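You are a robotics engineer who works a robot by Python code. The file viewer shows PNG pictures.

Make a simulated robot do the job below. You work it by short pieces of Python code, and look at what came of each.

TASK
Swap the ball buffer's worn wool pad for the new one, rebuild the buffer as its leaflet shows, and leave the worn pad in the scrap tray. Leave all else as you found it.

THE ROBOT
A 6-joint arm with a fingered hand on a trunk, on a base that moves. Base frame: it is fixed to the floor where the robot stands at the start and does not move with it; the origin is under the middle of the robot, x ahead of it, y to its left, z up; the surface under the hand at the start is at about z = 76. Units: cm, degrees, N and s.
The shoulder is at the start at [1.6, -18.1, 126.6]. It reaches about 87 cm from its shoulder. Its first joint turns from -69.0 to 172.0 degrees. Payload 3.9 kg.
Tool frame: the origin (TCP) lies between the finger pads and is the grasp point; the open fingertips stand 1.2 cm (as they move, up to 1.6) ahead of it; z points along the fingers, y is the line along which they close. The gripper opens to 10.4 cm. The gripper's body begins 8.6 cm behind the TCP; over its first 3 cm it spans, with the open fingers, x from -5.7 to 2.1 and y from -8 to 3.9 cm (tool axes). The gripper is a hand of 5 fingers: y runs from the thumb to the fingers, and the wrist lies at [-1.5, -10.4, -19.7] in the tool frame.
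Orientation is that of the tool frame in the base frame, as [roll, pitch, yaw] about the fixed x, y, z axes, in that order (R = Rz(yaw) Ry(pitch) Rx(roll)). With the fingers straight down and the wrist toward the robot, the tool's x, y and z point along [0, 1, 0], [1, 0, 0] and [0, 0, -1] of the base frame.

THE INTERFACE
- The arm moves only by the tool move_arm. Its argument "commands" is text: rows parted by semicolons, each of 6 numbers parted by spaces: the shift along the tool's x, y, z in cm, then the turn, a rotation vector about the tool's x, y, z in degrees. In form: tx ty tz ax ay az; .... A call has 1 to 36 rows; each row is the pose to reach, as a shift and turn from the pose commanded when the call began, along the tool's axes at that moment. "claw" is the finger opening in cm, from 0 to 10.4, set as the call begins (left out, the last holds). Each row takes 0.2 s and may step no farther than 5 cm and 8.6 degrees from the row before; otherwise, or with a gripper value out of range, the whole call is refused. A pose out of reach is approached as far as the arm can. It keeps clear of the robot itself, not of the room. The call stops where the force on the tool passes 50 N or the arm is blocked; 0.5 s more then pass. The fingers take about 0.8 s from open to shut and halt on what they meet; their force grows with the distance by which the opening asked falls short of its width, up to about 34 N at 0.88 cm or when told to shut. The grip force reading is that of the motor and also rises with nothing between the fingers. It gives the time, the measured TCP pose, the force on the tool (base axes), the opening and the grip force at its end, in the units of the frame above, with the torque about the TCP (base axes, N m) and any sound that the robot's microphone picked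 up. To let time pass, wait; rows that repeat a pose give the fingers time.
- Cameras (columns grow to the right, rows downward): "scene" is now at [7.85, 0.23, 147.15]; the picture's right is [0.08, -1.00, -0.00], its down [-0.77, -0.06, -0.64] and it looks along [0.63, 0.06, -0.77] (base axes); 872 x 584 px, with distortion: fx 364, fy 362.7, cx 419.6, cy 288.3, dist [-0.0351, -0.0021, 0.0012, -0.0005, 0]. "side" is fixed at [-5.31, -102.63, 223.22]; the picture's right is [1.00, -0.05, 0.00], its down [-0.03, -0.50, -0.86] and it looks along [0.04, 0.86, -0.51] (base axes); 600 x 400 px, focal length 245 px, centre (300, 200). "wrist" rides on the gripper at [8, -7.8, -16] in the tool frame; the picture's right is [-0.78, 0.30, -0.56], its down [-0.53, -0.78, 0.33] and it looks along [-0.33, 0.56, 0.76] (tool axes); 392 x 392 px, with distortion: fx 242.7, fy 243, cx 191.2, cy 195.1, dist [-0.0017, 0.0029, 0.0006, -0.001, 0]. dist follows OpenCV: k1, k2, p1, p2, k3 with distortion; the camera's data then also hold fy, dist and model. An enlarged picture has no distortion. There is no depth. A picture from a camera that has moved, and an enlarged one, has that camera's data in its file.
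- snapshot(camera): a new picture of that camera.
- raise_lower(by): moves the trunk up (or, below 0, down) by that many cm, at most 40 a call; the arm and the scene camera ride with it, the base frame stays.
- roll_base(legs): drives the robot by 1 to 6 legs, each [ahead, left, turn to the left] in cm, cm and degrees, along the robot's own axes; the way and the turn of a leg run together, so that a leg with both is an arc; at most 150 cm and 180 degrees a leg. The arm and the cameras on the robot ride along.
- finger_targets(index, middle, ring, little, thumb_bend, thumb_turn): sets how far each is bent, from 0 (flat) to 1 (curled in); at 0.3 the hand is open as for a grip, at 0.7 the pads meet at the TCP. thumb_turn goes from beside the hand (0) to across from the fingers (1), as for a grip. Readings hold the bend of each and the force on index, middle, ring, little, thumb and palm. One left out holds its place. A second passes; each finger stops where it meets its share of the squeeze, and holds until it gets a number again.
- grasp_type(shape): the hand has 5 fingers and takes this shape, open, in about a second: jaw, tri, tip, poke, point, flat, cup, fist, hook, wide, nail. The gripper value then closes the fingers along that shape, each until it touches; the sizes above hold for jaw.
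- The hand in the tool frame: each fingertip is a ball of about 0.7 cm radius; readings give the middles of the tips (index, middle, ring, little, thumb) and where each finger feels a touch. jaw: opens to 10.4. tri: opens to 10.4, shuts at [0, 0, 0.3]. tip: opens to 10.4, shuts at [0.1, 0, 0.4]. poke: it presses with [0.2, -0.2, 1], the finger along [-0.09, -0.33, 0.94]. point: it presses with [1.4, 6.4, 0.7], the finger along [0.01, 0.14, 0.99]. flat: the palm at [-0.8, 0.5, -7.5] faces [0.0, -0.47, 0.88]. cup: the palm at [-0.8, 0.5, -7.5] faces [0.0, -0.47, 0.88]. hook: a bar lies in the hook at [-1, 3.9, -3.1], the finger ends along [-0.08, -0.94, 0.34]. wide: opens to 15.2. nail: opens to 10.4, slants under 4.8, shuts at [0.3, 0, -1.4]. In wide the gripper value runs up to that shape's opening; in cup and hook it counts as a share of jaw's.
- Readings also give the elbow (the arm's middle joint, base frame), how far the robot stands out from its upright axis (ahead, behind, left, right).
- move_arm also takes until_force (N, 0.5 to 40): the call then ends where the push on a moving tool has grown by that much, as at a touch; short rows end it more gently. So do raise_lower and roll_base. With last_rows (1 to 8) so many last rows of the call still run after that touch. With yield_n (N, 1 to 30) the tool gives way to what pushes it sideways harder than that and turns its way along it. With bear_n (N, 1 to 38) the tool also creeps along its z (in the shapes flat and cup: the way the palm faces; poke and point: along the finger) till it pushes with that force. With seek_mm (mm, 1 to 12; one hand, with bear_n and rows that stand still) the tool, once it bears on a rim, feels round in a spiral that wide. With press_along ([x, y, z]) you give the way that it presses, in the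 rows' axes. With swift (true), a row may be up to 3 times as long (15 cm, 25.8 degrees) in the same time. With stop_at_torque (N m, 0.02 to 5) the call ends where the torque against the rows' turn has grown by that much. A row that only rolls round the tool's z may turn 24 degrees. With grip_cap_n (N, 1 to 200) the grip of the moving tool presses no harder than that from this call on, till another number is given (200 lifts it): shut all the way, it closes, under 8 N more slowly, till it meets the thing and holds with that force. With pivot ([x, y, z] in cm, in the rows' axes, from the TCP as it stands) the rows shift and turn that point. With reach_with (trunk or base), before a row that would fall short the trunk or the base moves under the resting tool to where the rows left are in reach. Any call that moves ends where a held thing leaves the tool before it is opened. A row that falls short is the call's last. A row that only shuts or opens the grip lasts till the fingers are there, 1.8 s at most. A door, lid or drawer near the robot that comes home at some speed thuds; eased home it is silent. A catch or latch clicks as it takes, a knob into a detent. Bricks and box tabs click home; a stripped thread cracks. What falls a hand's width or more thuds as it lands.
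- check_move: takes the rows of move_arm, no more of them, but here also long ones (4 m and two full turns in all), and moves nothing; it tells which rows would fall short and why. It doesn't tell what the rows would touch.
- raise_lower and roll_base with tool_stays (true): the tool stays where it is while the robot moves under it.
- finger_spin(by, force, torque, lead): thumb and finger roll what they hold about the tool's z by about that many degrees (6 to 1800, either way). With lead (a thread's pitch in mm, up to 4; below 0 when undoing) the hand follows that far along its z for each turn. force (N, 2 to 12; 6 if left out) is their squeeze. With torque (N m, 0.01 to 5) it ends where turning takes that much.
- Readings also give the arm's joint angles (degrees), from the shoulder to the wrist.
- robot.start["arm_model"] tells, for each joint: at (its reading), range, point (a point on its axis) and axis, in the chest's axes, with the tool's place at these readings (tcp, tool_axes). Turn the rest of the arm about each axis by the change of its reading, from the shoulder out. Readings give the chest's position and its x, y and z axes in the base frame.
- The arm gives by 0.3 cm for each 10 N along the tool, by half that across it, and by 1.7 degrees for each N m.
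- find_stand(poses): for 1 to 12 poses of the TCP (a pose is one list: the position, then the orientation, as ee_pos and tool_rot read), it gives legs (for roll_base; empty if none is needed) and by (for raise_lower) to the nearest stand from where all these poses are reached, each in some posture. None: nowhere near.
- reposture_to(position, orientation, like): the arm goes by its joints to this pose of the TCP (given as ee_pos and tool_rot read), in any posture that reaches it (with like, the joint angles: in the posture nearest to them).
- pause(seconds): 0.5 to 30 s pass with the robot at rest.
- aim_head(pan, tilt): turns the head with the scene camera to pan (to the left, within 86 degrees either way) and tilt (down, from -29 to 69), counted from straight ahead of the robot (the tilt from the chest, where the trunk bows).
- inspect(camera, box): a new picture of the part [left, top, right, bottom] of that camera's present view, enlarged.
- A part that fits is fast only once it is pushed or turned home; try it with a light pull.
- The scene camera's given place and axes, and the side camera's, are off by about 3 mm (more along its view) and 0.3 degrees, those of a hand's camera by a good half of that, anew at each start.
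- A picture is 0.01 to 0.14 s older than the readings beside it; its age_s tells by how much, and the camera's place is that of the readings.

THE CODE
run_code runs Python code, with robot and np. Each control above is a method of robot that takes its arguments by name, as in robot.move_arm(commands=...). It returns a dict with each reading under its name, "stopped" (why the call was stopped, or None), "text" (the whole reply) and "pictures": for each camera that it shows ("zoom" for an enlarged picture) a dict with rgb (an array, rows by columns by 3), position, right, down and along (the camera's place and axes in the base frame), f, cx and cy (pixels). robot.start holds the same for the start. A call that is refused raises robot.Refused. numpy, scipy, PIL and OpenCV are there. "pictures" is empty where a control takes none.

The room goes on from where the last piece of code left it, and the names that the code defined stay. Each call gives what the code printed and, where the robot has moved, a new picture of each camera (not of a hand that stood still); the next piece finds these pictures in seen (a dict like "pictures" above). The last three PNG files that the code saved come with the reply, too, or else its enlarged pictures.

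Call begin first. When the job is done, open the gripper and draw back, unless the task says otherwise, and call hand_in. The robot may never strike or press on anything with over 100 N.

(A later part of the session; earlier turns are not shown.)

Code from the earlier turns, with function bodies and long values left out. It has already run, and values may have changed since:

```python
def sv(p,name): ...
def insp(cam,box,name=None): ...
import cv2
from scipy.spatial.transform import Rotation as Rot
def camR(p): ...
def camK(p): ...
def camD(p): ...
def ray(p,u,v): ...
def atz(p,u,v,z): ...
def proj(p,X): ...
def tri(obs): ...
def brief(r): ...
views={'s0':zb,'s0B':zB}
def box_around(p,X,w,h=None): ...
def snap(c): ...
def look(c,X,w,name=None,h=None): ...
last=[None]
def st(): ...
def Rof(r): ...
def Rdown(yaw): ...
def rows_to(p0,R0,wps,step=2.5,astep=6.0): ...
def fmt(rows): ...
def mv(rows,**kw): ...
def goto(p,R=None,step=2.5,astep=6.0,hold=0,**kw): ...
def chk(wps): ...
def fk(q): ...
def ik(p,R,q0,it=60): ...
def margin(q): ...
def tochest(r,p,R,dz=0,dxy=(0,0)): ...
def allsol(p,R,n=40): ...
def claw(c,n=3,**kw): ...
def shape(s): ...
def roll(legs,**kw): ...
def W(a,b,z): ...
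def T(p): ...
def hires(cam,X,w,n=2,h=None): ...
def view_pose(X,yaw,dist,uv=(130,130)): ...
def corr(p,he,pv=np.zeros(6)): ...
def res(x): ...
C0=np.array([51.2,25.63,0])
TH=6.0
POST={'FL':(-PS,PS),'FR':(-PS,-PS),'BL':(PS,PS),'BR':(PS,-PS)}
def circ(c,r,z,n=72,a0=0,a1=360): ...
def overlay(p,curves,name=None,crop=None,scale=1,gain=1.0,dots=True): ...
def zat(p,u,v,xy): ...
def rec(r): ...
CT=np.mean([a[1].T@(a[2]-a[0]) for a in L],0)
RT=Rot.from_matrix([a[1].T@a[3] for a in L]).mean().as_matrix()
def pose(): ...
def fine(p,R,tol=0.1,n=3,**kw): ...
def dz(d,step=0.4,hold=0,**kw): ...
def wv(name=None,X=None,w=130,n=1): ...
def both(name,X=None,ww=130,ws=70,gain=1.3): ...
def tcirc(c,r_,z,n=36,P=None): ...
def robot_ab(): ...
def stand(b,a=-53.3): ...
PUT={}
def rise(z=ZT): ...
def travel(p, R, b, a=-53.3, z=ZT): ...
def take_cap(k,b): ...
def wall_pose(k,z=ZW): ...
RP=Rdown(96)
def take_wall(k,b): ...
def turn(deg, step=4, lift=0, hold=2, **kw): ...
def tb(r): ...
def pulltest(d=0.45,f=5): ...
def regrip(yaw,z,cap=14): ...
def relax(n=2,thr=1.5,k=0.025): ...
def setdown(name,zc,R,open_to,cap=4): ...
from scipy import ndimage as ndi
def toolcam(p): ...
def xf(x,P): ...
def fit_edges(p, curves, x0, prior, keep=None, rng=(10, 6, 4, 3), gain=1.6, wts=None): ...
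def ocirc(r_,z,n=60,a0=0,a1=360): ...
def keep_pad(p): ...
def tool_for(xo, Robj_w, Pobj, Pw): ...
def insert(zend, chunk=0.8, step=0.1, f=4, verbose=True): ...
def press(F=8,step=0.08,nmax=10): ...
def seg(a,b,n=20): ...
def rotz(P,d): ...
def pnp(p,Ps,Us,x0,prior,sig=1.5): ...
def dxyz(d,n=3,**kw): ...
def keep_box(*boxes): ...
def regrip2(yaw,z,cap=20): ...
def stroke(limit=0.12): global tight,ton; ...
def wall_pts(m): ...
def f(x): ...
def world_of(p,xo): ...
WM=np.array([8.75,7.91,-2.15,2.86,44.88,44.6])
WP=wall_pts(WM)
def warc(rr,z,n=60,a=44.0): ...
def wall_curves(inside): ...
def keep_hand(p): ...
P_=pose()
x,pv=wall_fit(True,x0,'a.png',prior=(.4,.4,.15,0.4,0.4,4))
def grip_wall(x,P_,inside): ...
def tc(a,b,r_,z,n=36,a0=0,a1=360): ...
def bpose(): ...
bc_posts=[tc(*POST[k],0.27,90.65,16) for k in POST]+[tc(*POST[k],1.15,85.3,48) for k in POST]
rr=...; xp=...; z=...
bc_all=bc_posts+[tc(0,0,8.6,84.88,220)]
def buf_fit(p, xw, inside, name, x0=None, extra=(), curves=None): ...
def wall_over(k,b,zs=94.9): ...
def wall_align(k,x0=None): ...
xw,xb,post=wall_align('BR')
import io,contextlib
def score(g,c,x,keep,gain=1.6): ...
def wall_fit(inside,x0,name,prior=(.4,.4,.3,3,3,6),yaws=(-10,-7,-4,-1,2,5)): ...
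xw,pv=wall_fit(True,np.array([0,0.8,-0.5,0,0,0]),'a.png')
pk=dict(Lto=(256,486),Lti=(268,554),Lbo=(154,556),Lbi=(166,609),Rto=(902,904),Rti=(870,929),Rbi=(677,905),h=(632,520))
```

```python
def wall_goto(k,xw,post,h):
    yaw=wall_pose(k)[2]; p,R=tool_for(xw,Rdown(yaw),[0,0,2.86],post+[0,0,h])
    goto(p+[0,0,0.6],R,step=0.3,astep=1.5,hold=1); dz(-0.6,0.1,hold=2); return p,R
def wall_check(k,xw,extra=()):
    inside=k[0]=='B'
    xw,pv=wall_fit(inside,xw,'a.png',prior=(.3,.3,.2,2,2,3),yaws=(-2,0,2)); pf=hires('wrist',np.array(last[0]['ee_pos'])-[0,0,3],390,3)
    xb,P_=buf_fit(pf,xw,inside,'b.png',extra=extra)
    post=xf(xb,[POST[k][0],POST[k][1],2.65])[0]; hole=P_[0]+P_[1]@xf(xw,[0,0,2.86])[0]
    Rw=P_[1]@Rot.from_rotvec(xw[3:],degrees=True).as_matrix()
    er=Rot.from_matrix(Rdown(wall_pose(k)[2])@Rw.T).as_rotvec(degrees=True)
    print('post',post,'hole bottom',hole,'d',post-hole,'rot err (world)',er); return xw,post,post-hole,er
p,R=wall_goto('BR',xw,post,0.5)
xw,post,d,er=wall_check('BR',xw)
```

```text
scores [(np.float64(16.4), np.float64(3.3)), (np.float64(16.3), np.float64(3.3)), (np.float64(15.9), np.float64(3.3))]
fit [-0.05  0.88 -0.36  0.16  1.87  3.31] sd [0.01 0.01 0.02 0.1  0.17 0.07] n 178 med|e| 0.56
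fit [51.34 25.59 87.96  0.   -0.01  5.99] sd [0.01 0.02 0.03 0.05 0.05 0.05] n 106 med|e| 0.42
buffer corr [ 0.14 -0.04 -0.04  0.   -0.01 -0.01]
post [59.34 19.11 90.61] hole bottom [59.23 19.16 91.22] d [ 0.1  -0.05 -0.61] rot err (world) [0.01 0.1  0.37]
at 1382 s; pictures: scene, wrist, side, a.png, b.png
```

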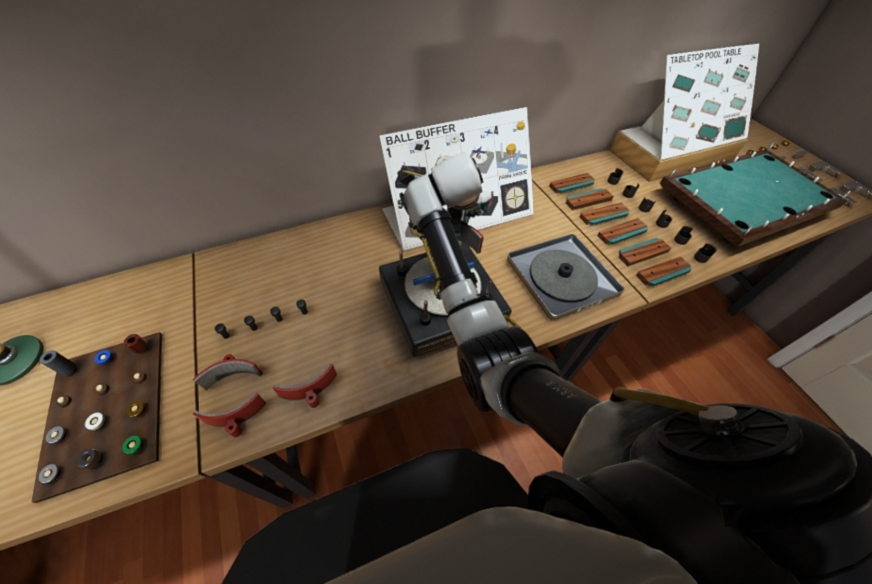

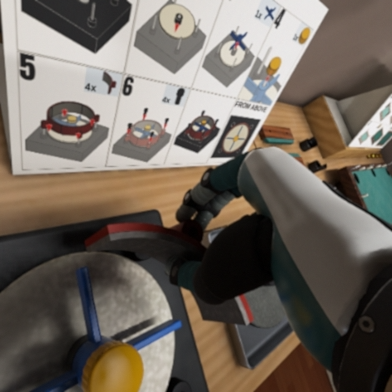

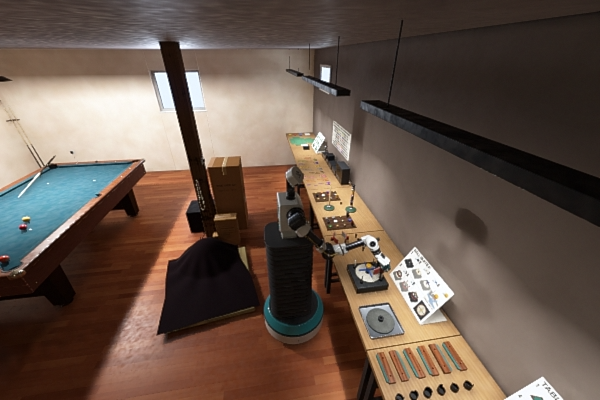

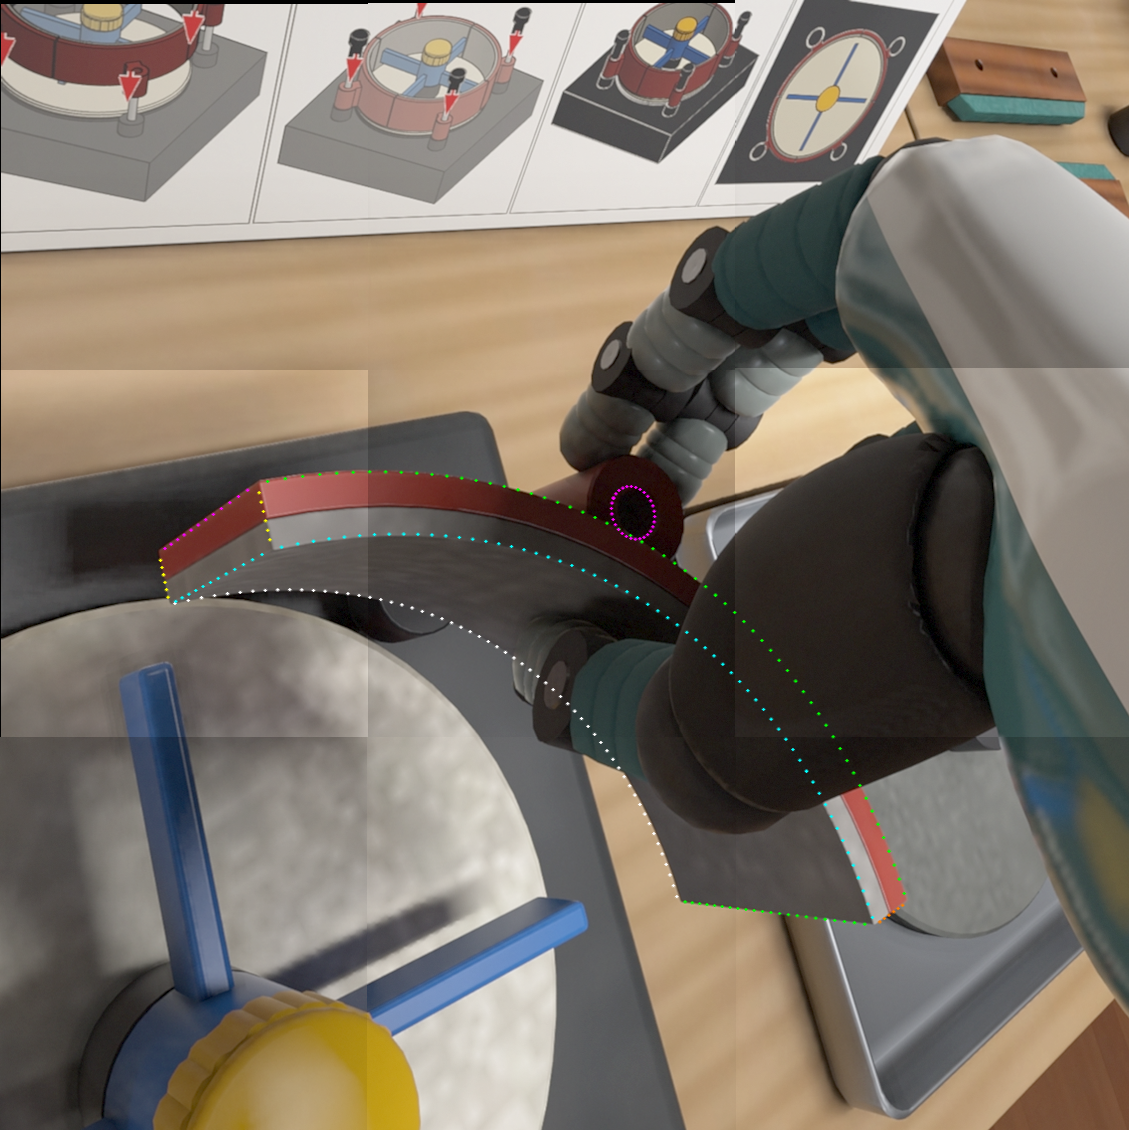

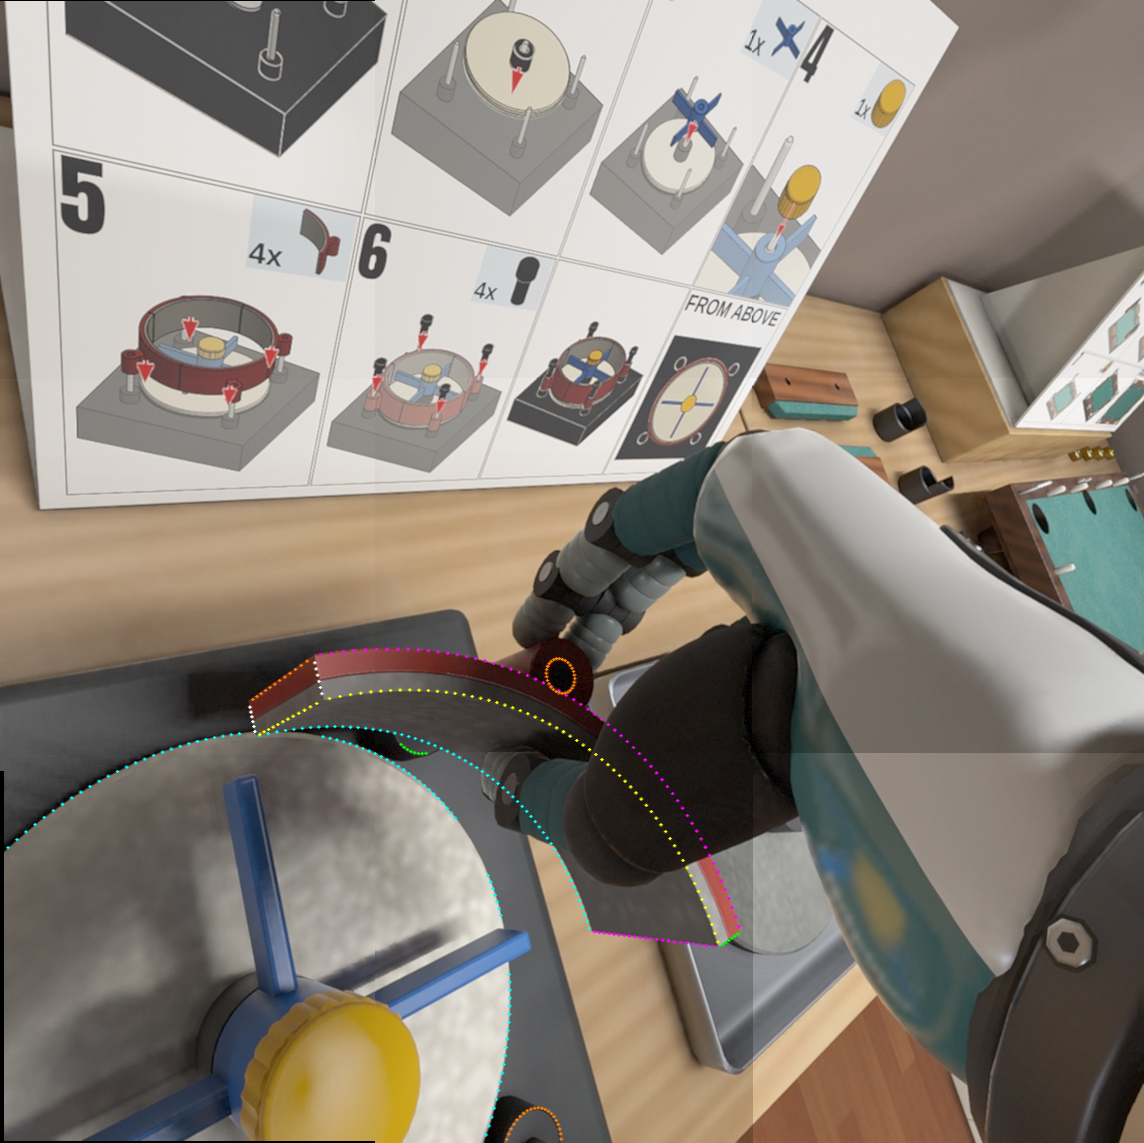

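```python
def trim(d,er,dzz=-0.2):
    R=Rof(last[0]); row=np.r_[R.T@[d[0],d[1],dzz],R.T@er]; return mv([row*0.5,row,row,row])
r=trim(d*0.8,er*[0,0,1]); tb(r)
r=insert(87.0,f=4)
wv('a.png',w=250,n=2);
```

```text
[58.72, 19.52, 93.55] [179.8, 1.7, 54.4] F [0.1, -0.38, -0.62] T [-0.01, -0.03, 0.01] gap 2.6 [6.0, 7.0, 0.0, 0.0, 10.9, 0.1] []
[58.79, 19.54, 92.76] [179.8, 1.7, 54.4] F [0.0, 0.46, -0.61] T [0.02, 0.0, -0.03] gap 2.6 [6.0, 6.9, 0.1, 0.0, 11.1, 0.0] []
[58.81, 19.68, 91.97] [179.9, 1.8, 54.5] F [0.19, -0.05, -0.85] T [0.0, -0.02, 0.0] gap 2.6 [5.9, 7.2, 0.0, 0.1, 11.0, 0.0] []
[58.65, 19.51, 91.14] [179.9, 1.7, 54.5] F [1.21, 1.1, 0.35] T [0.01, -0.07, 0.05] gap 2.59 [6.9, 6.7, 0.0, 0.1, 11.1, 0.0] []
[58.66, 19.7, 90.33] [179.9, 1.7, 54.6] F [0.61, -0.85, 0.07] T [0.01, -0.04, 0.03] gap 2.53 [7.2, 8.1, 0.1, 0.1, 10.8, 0.0] []
[58.66, 19.53, 89.52] [179.8, 1.8, 54.5] F [-1.09, -1.1, 0.22] T [0.0, 0.02, -0.03] gap 2.56 [6.3, 8.6, 0.1, 0.0, 11.5, 0.1] []
[58.78, 19.47, 88.94] [180.0, 1.8, 54.4] F [-0.3, -0.1, -0.37] T [0.0, 0.0, 0.01] gap 2.51 [6.0, 7.6, 0.1, 0.0, 11.3, 0.0] []
[58.64, 19.57, 87.98] [180.0, 1.8, 54.4] F [0.79, 0.63, -0.78] T [0.01, 0.01, 0.04] gap 2.58 [5.5, 8.3, 0.1, 0.0, 11.2, 0.0] []
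STOP stopped in row 9: the force on the tool changed by as much as was asked; the commanded pose now lies on the row's line, as far along as the tool got
[58.8, 19.51, 87.58] [180.0, 1.8, 54.4] F [0.9, 2.8, 0.4] T [0.02, -0.01, 0.0] gap 2.59 [8.8, 11.2, 0.0, 0.0, 16.8, 0.1] []
at 1402 s; pictures: scene, wrist, side, a.png
```

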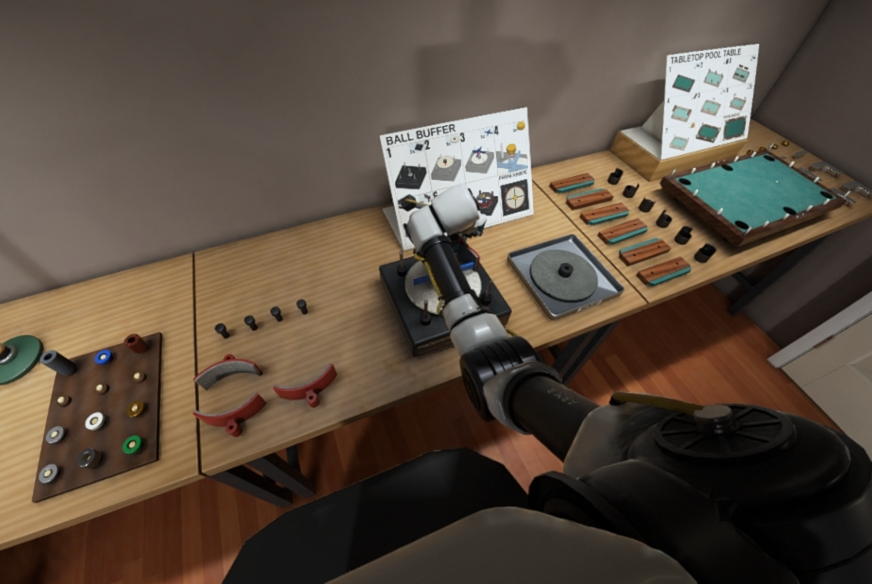

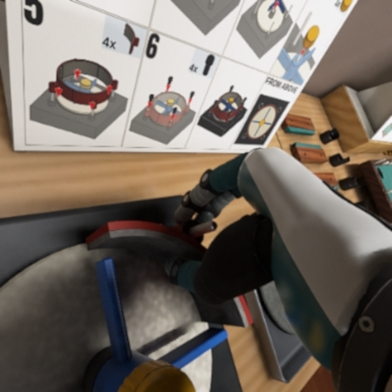

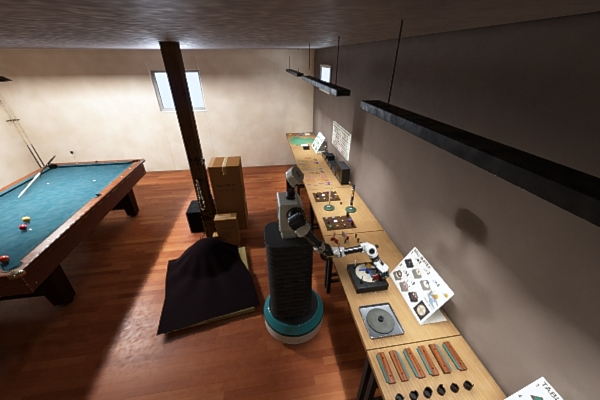

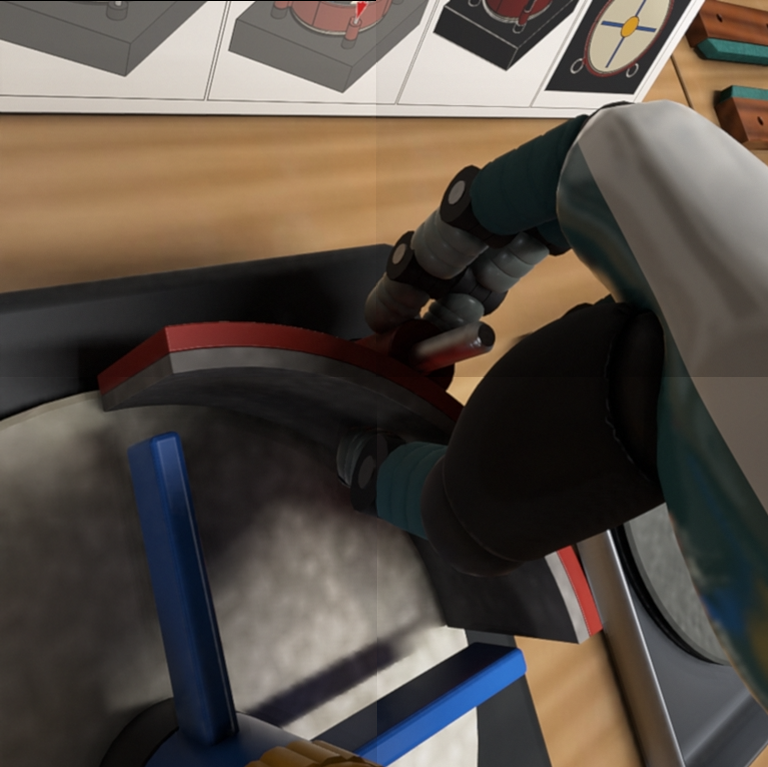

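```python
def wall_release(k):
    relax(2,thr=1.2); r=press(5,0.1,6); dz(0.2,0.1); relax(1,thr=1.2)
    claw(0,3,grip_cap_n=4); r=claw(5.2,5); tb(r)
    r=dz(5.0,0.3,hold=2,until_force=3); assert not r['stopped']; st()
    inside=k[0]=='B'; P_=pose(); pw,Rw,_=wall_pose(k); hw=W(*POST[k],88.05)
    x0=np.r_[P_[1].T@(hw-P_[0]),Rot.from_matrix(P_[1].T@Rw).as_rotvec(degrees=True)]
    x,pv=wall_fit(inside,x0,'a.png',prior=(.3,.3,.2,1,1,4),yaws=(-4,-2,0,2,4))
    Rx=P_[1]@Rot.from_rotvec(x[3:],degrees=True).as_matrix()
    print('sleeve top',T(P_[0]+P_[1]@x[:3]),'rot vs nominal',Rot.from_matrix(Rx@Rw.T).as_rotvec(degrees=True))
wall_release('BR')
```

```text
[58.89, 19.66, 87.51] [179.8, 1.7, 54.5] F [-0.73, 0.04, 1.3] T [-0.02, 0.0, 0.01] gap 2.62 [7.0, 9.7, 0.0, 0.1, 12.1, 0.1] []
[58.85, 19.63, 87.49] [179.8, 1.7, 54.5] F [-0.22, 0.58, 3.61] T [-0.03, -0.01, 0.01] gap 2.49 [9.1, 12.4, 0.1, 0.1, 17.4, 0.0] []
[58.86, 19.64, 87.48] [179.9, 1.7, 54.4] F [-1.51, 0.24, 5.45] T [-0.02, 0.0, -0.01] gap 2.52 [8.6, 12.6, 0.1, 0.0, 17.5, 0.1] []
[58.79, 19.69, 87.22] [179.9, 1.7, 54.6] F [0.02, 0.05, 0.76] T [0.01, -0.02, 0.0] gap 5.24 [0.1, 0.0, 0.0, 0.0, 0.1, 0.0] []
scores [(np.float64(14.4), np.float64(6.7)), (np.float64(13.6), np.float64(6.4)), (np.float64(10.4), np.float64(4.2)), (np.float64(8.4), np.float64(2.8)), (np.float64(6.6), np.float64(-0.5))]
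fit [-0.01  0.78  4.12 -1.68  1.9   6.74] sd [0.01 0.01 0.04 0.11 0.17 0.09] n 180 med|e| 0.97
sleeve top [ 7.38 -7.33 88.23] rot vs nominal [-1.08 -1.55 -3.23]
at 1417 s; pictures: scene, wrist, side, a.png
```

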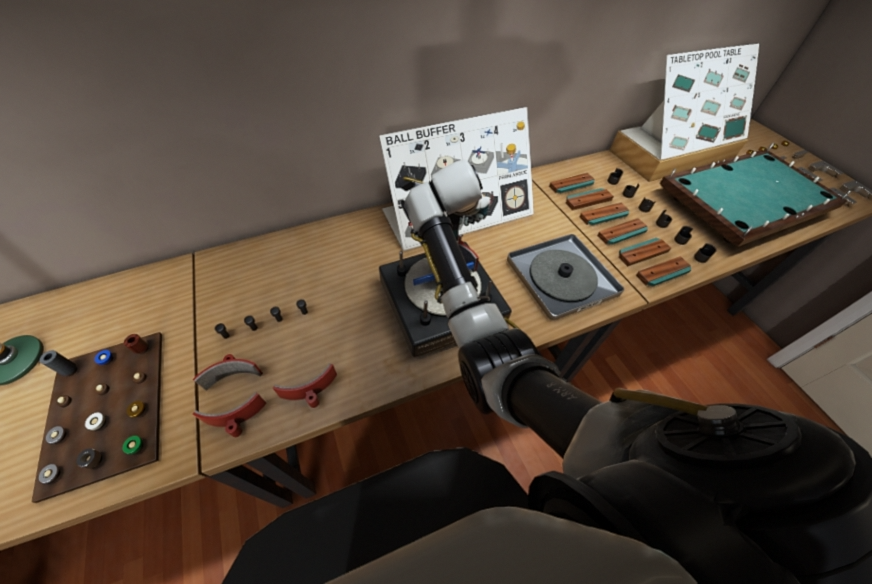

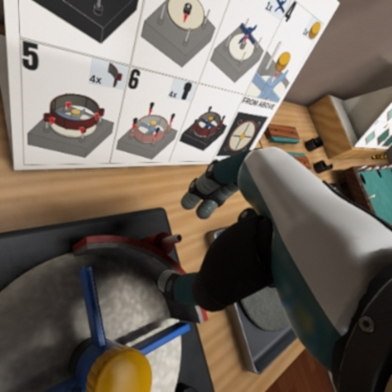

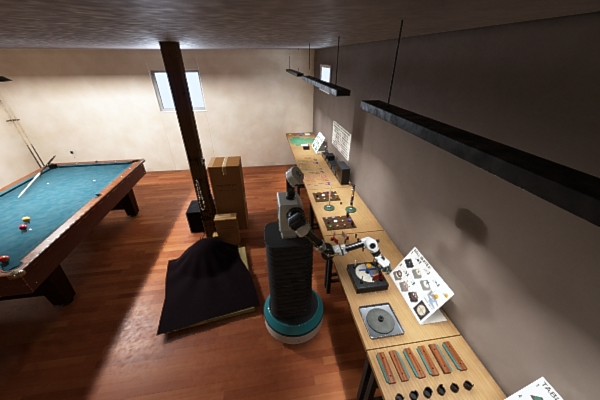

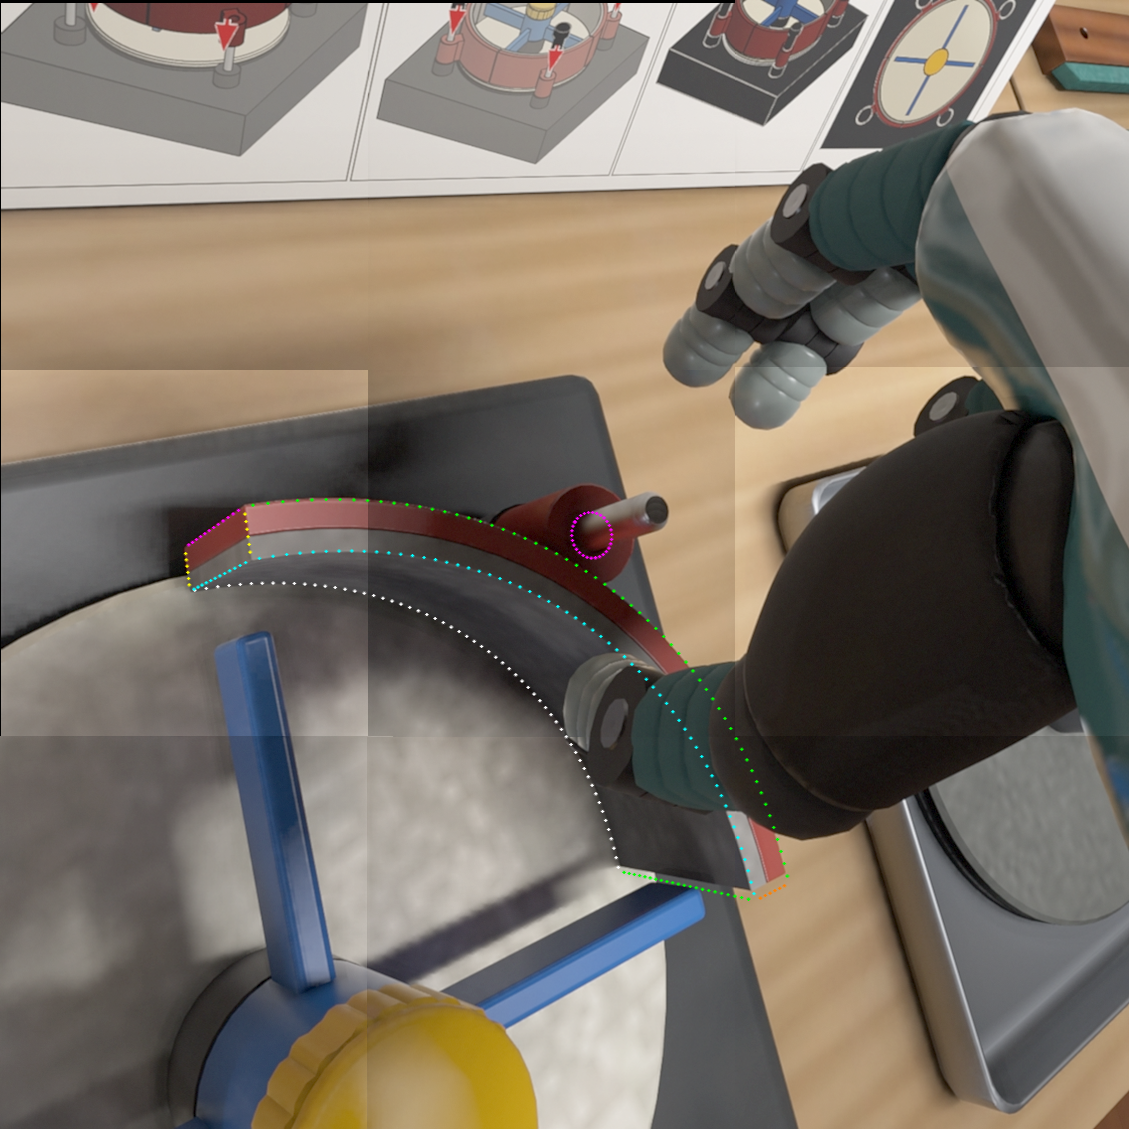

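```python
def overview(name='a.png',yaw=96,dist=34,uv=(110,170)):
    p,R=view_pose(W(0,0,88),yaw,dist,uv); rise(min(p[2],100)); goto(p,R,hold=3); st()
    v=hires('wrist',W(0,0,88),215,3)
    xb=fit_edges(v,[tc(*POST[k],0.27,90.65,16) for k in POST]+[tc(*POST[k],1.15,85.3,48) for k in POST if k not in PLACED]+([tc(0,0,8.6,84.88,200,90,270)] if not any(k[0]=='F' for k in PLACED) else []),bpose(),np.array([.25,.25,.08,.08,.08,.1]),rng=(10,6,4,3))
    overlay(v,[xf(xb,c) for c in [tc(0,0,8.75,90.2,180),tc(0,0,7.91,90.2,180)]+[tc(*POST[k],0.27,90.65,12) for k in POST]+[seg([7.5*a,7.5*b,2.2],[9.3*a,9.3*b,2.2],8) for a,b in ((1,0),(0,1),(-1,0),(0,-1))]],name,gain=1.4)
    return v,xb
PLACED=['BR']
v,xb=overview()
```

```text
fit [51.04 25.63 88.07 -0.38 -0.02  5.6 ] sd [0.01 0.01 0.02 0.11 0.06 0.04] n 390 med|e| 0.45
at 1422 s; pictures: scene, wrist, side, a.png
```

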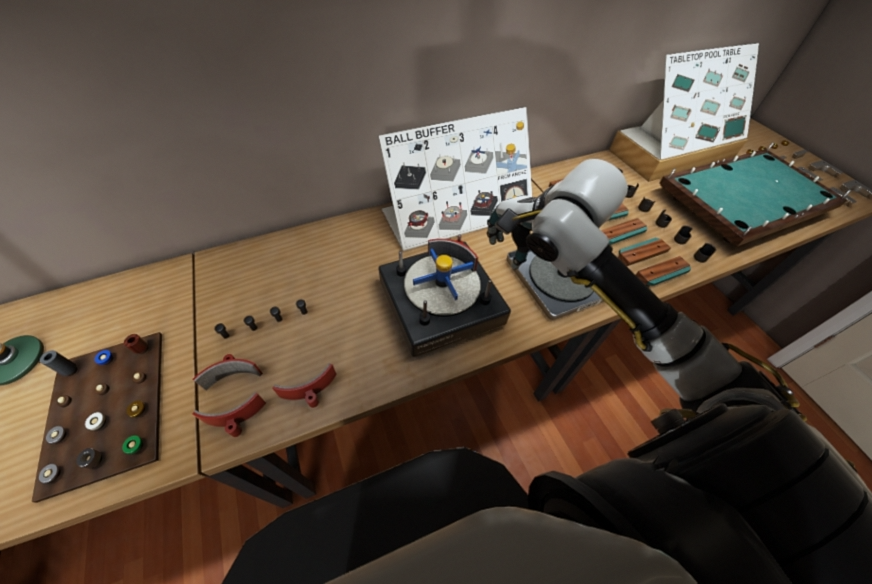

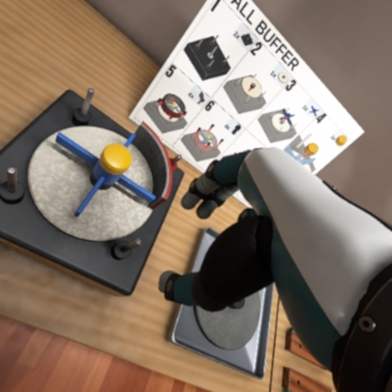

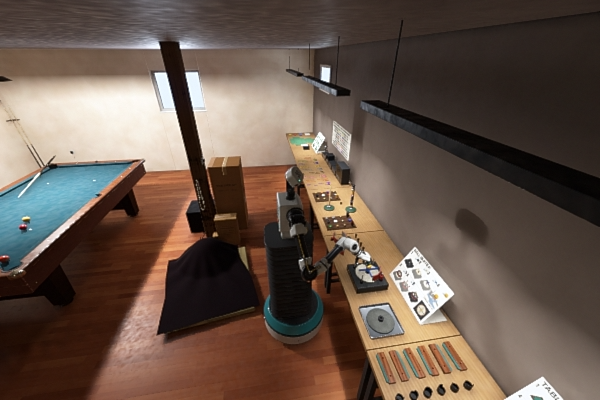

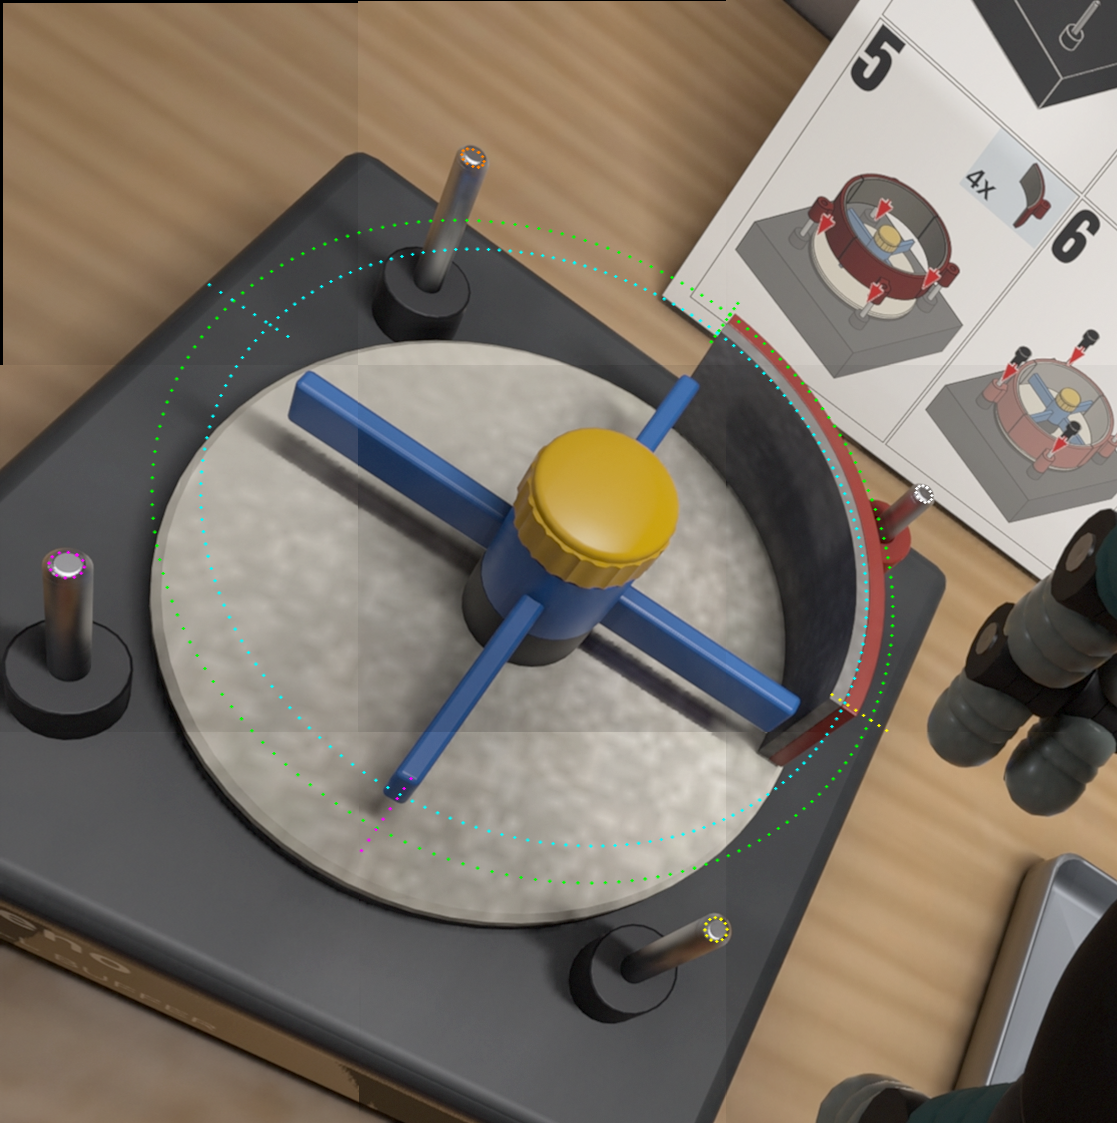

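```python
def wall_yaw_err(k,xw,name='a.png',yaws=(-4,-2,0,2,4)):
    inside=k[0]=='B'; P_=pose()
    xw,pv=wall_fit(inside,xw,name,prior=(.3,.3,.2,2,2,3),yaws=yaws)
    Rw=P_[1]@Rot.from_rotvec(xw[3:],degrees=True).as_matrix()
    er=Rot.from_matrix(Rdown(wall_pose(k)[2]-0.2)@Rw.T).as_rotvec(degrees=True); print('needs',er,'sleeve top',T(P_[0]+P_[1]@xw[:3])); return xw,er
k='BR'; R=Rdown(51-3.2); hw=W(7.36,-7.31,88.1); p=hw+R@[0,-0.8,0.45]
goto(p+[0,0,9],R); goto(p+[0,0,4.2],R,step=1); fine(p+[0,0,4.2],R,n=2); r=dz(-4.2,0.25,until_force=3); assert not r['stopped']; fine(p,R,n=2,until_force=4)
r=claw(0,6,grip_cap_n=9); tb(r)
xw,er=wall_yaw_err(k,np.array([0,0.8,-0.45,0,0,0]))
```

```text
[58.72, 19.58, 87.55] [-179.8, -0.2, 47.5] F [0.22, -0.28, 0.06] T [0.04, -0.02, -0.03] gap 2.71 [2.4, 4.3, 0.0, 0.1, 5.9, 0.0] []
scores [(np.float64(16.4), np.float64(1.1)), (np.float64(16.4), np.float64(1.1)), (np.float64(9.5), np.float64(-1.0)), (np.float64(8.8), np.float64(4.5)), (np.float64(7.4), np.float64(-3.0))]
fit [-0.05  0.93 -0.33 -1.07 -0.12  1.08] sd [0.01 0.01 0.02 0.11 0.17 0.07] n 172 med|e| 0.91
needs [0.51 0.64 4.31] sleeve top [ 7.44 -7.44 87.92]
at 1436 s; pictures: scene, wrist, side, a.png
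```

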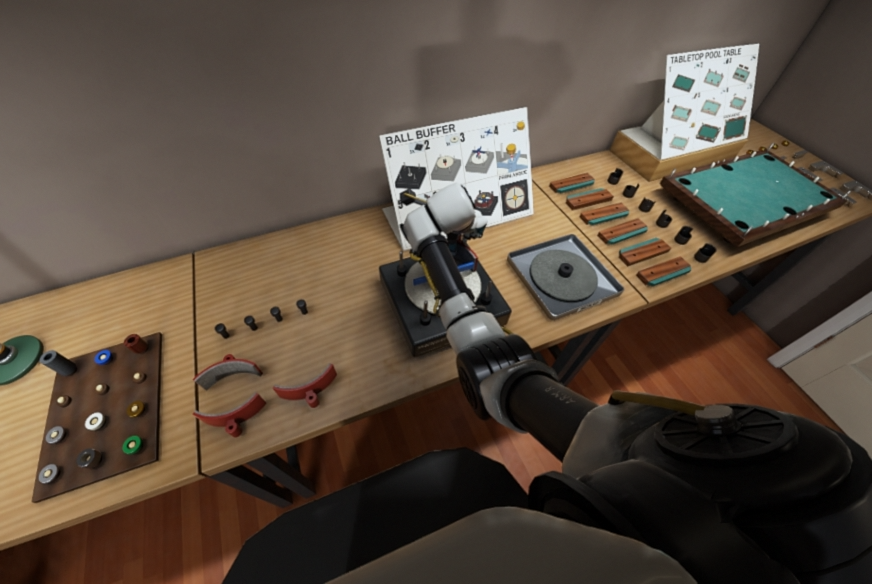

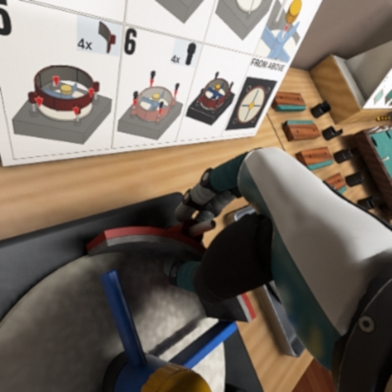

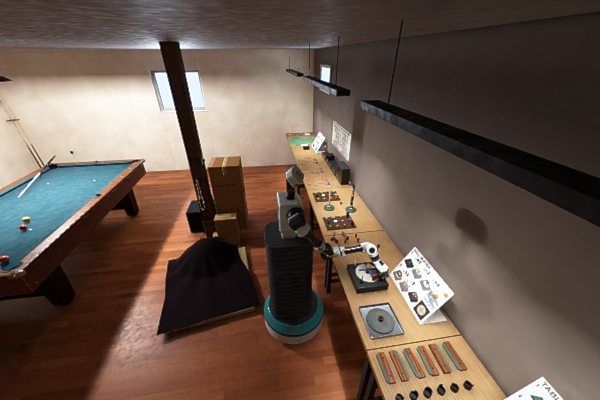

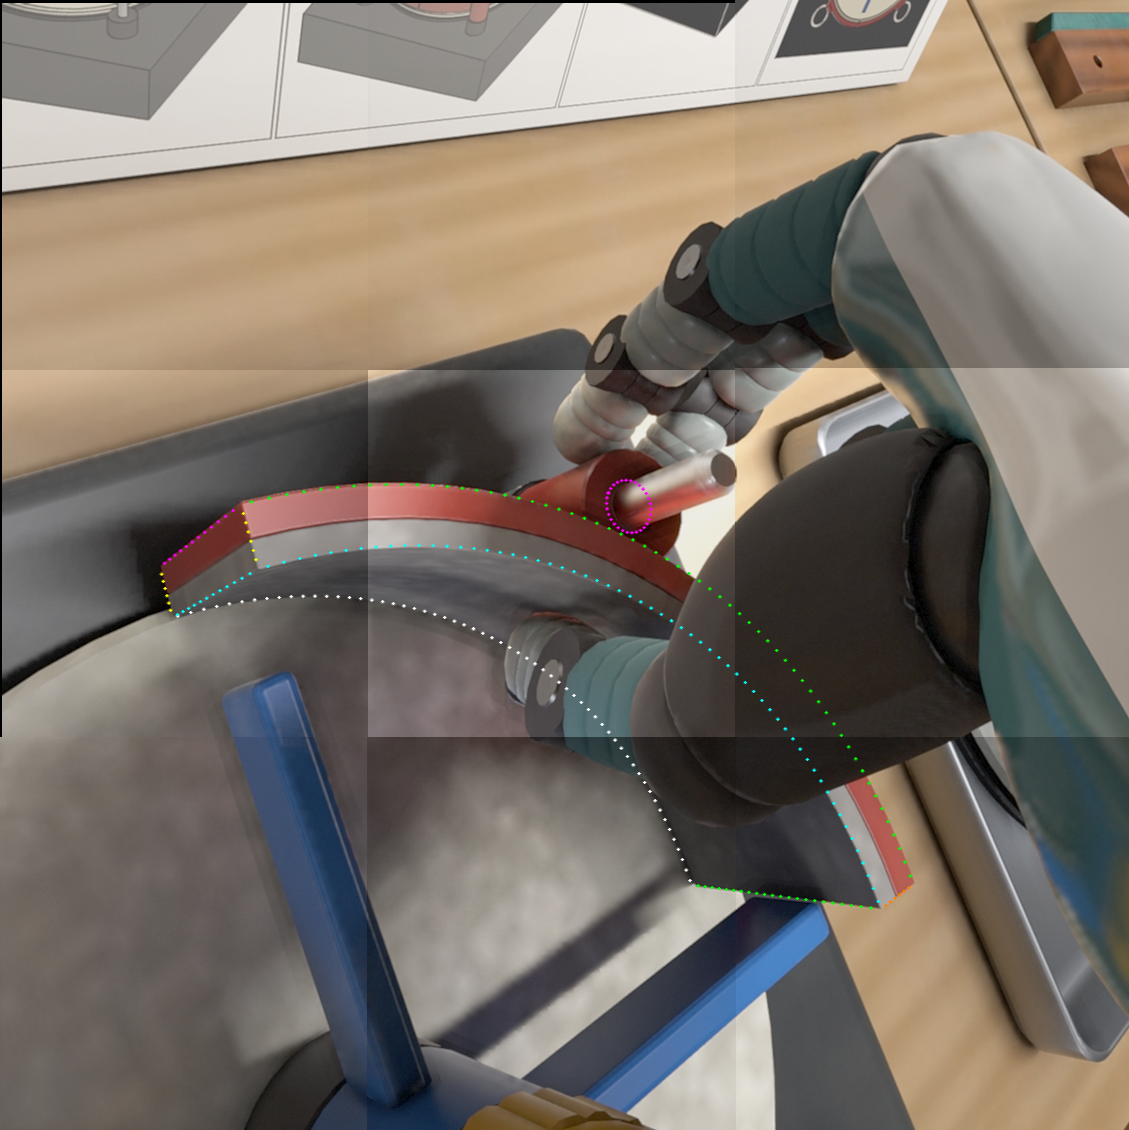

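```python
def true_up(k,xw,er=None,n=3):
    for i in range(n):
        if er is None: xw,er=wall_yaw_err(k,xw,yaws=(-2,0,2))
        if abs(er[2])<0.35: break
        r=turn(er[2],0.7,pivot=[float(xw[0]),float(xw[1]),0]); er=None
    return xw
xw=true_up(k,xw,er)
r=claw(5.2,5,grip_cap_n=4); xw2,er=wall_yaw_err(k,xw,yaws=(-2,0,2))
r=dz(5.0,0.3,hold=2,until_force=3); assert not r['stopped']
v,xb=overview('b.png')
```

```text
scores [(np.float64(16.7), np.float64(1.2)), (np.float64(16.7), np.float64(1.2)), (np.float64(14.9), np.float64(1.0))]
fit [-0.04  0.9  -0.35 -0.87  0.41  1.23] sd [0.01 0.01 0.02 0.1  0.14 0.06] n 178 med|e| 0.58
needs [-0.14  0.93  0.33] sleeve top [ 7.46 -7.39 87.9 ]
scores [(np.float64(17.0), np.float64(1.2)), (np.float64(16.9), np.float64(1.2)), (np.float64(16.9), np.float64(1.2))]
fit [-0.04  0.9  -0.36 -0.95  0.41  1.19] sd [0.01 0.01 0.02 0.1  0.14 0.06] n 179 med|e| 0.55
needs [-0.1   0.99  0.3 ] sleeve top [ 7.46 -7.39 87.91]
fit [51.01 25.69 88.08 -0.29  0.02  5.81] sd [0.01 0.01 0.02 0.11 0.06 0.04] n 387 med|e| 0.45
at 1449 s; pictures: scene, wrist, side, a.png, b.png
```

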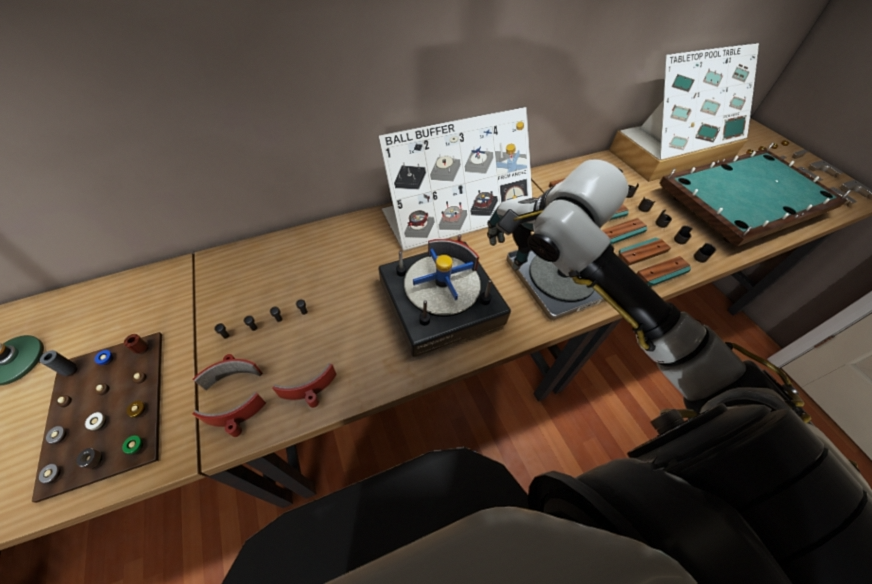

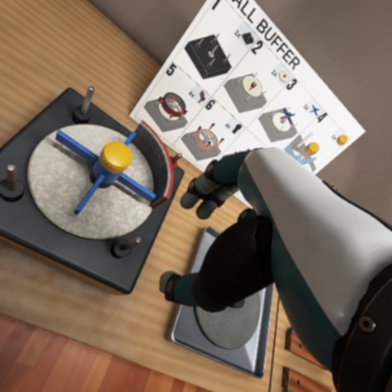

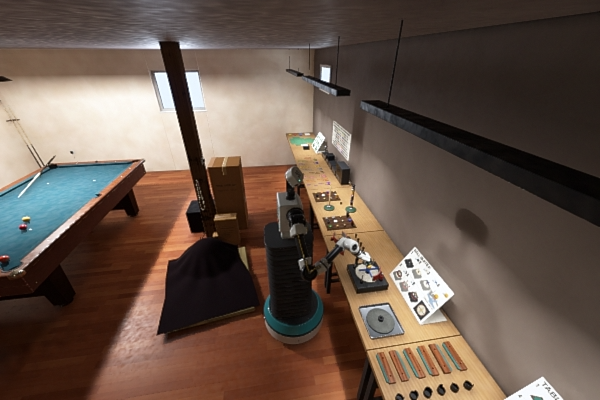

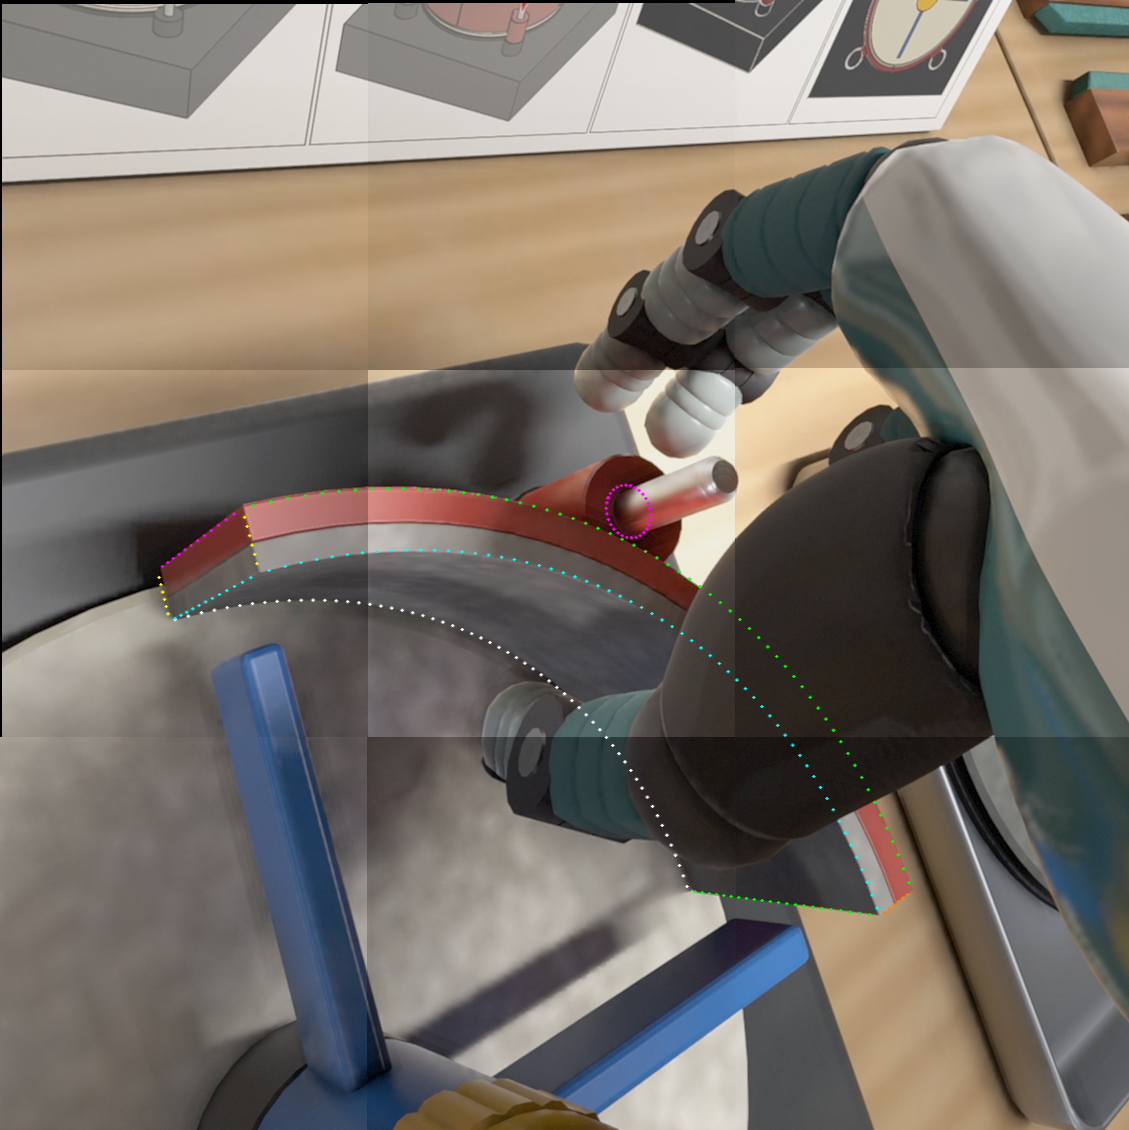

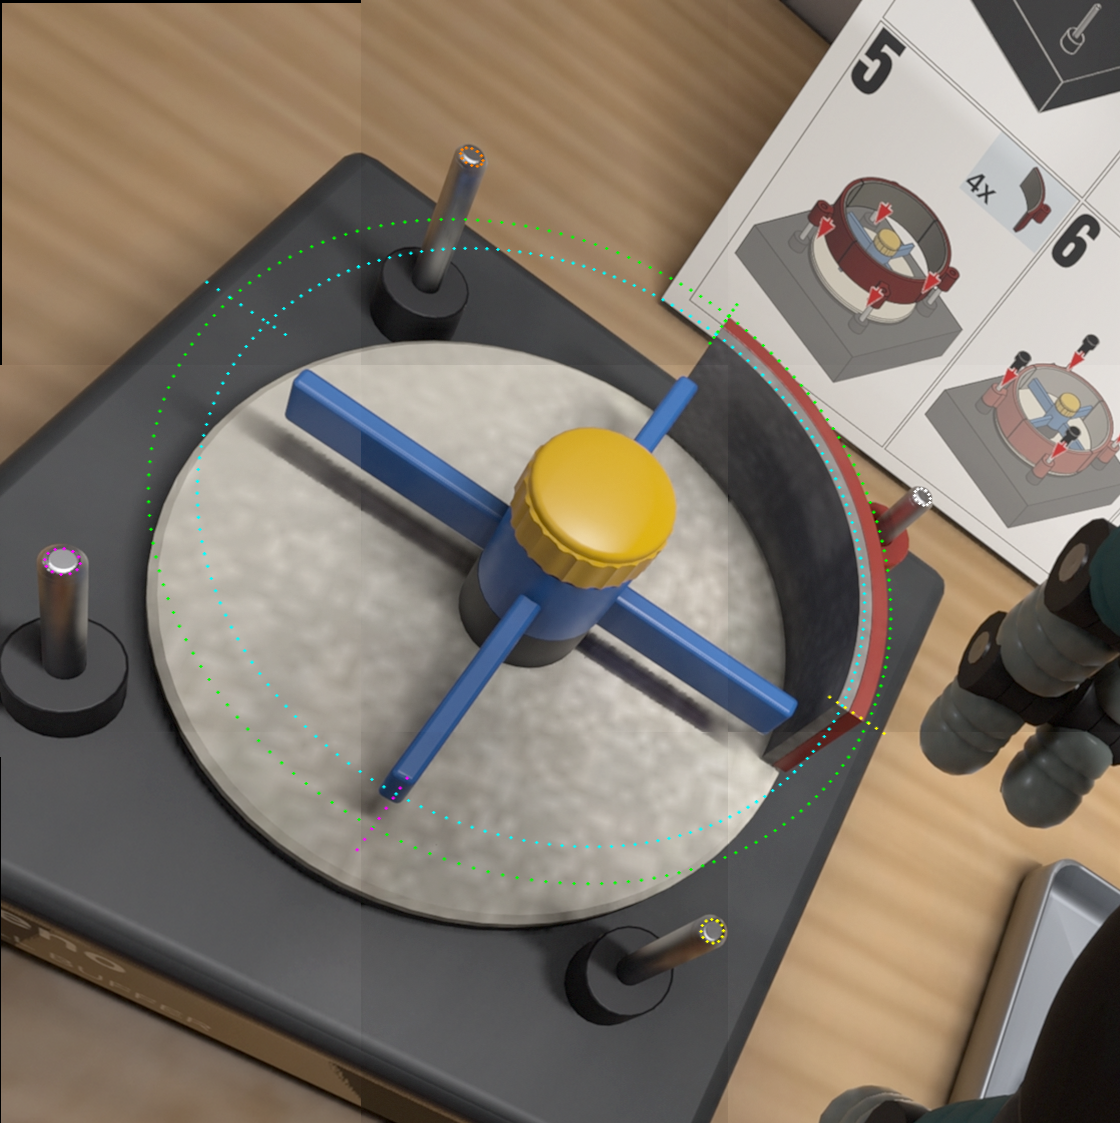

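```python
def wall_hover(k,b,a):
    inside=k[0]=='B'; pp,Rp=PUT['wall'+k]
    claw(5.2,1); travel(pp,RP,b,a=a,z=98); goto([pp[0],pp[1],87],RP,step=1.5); goto([pp[0],pp[1],83.1],RP,step=0.6,until_force=5,hold=2); st(); P_=pose()
    hw=np.array([pp[0],pp[1],79.12])+RP@[0,0.85 if inside else -0.72,0]
    x0=np.r_[P_[1].T@(hw-P_[0]),Rot.from_matrix(P_[1].T@RP).as_rotvec(degrees=True)]
    x,pv=wall_fit(inside,x0,'a.png',prior=(.4,.4,.15,0.4,0.4,4),yaws=(-8,-5,-2,1,4,7)); return x,P_
x,P_=wall_hover('BL',76,-55)
```

```text
scores [(np.float64(18.5), np.float64(4.8)), (np.float64(18.5), np.float64(4.8)), (np.float64(8.2), np.float64(0.3)), (np.float64(7.9), np.float64(6.6)), (np.float64(7.3), np.float64(-6.4)), (np.float64(5.4), np.float64(-4.1))]
fit [-0.2   0.74  3.99  0.01  0.09  4.84] sd [0.01 0.01 0.03 0.1  0.16 0.07] n 209 med|e| 0.92
at 1460 s; pictures: scene, wrist, side, a.png
```

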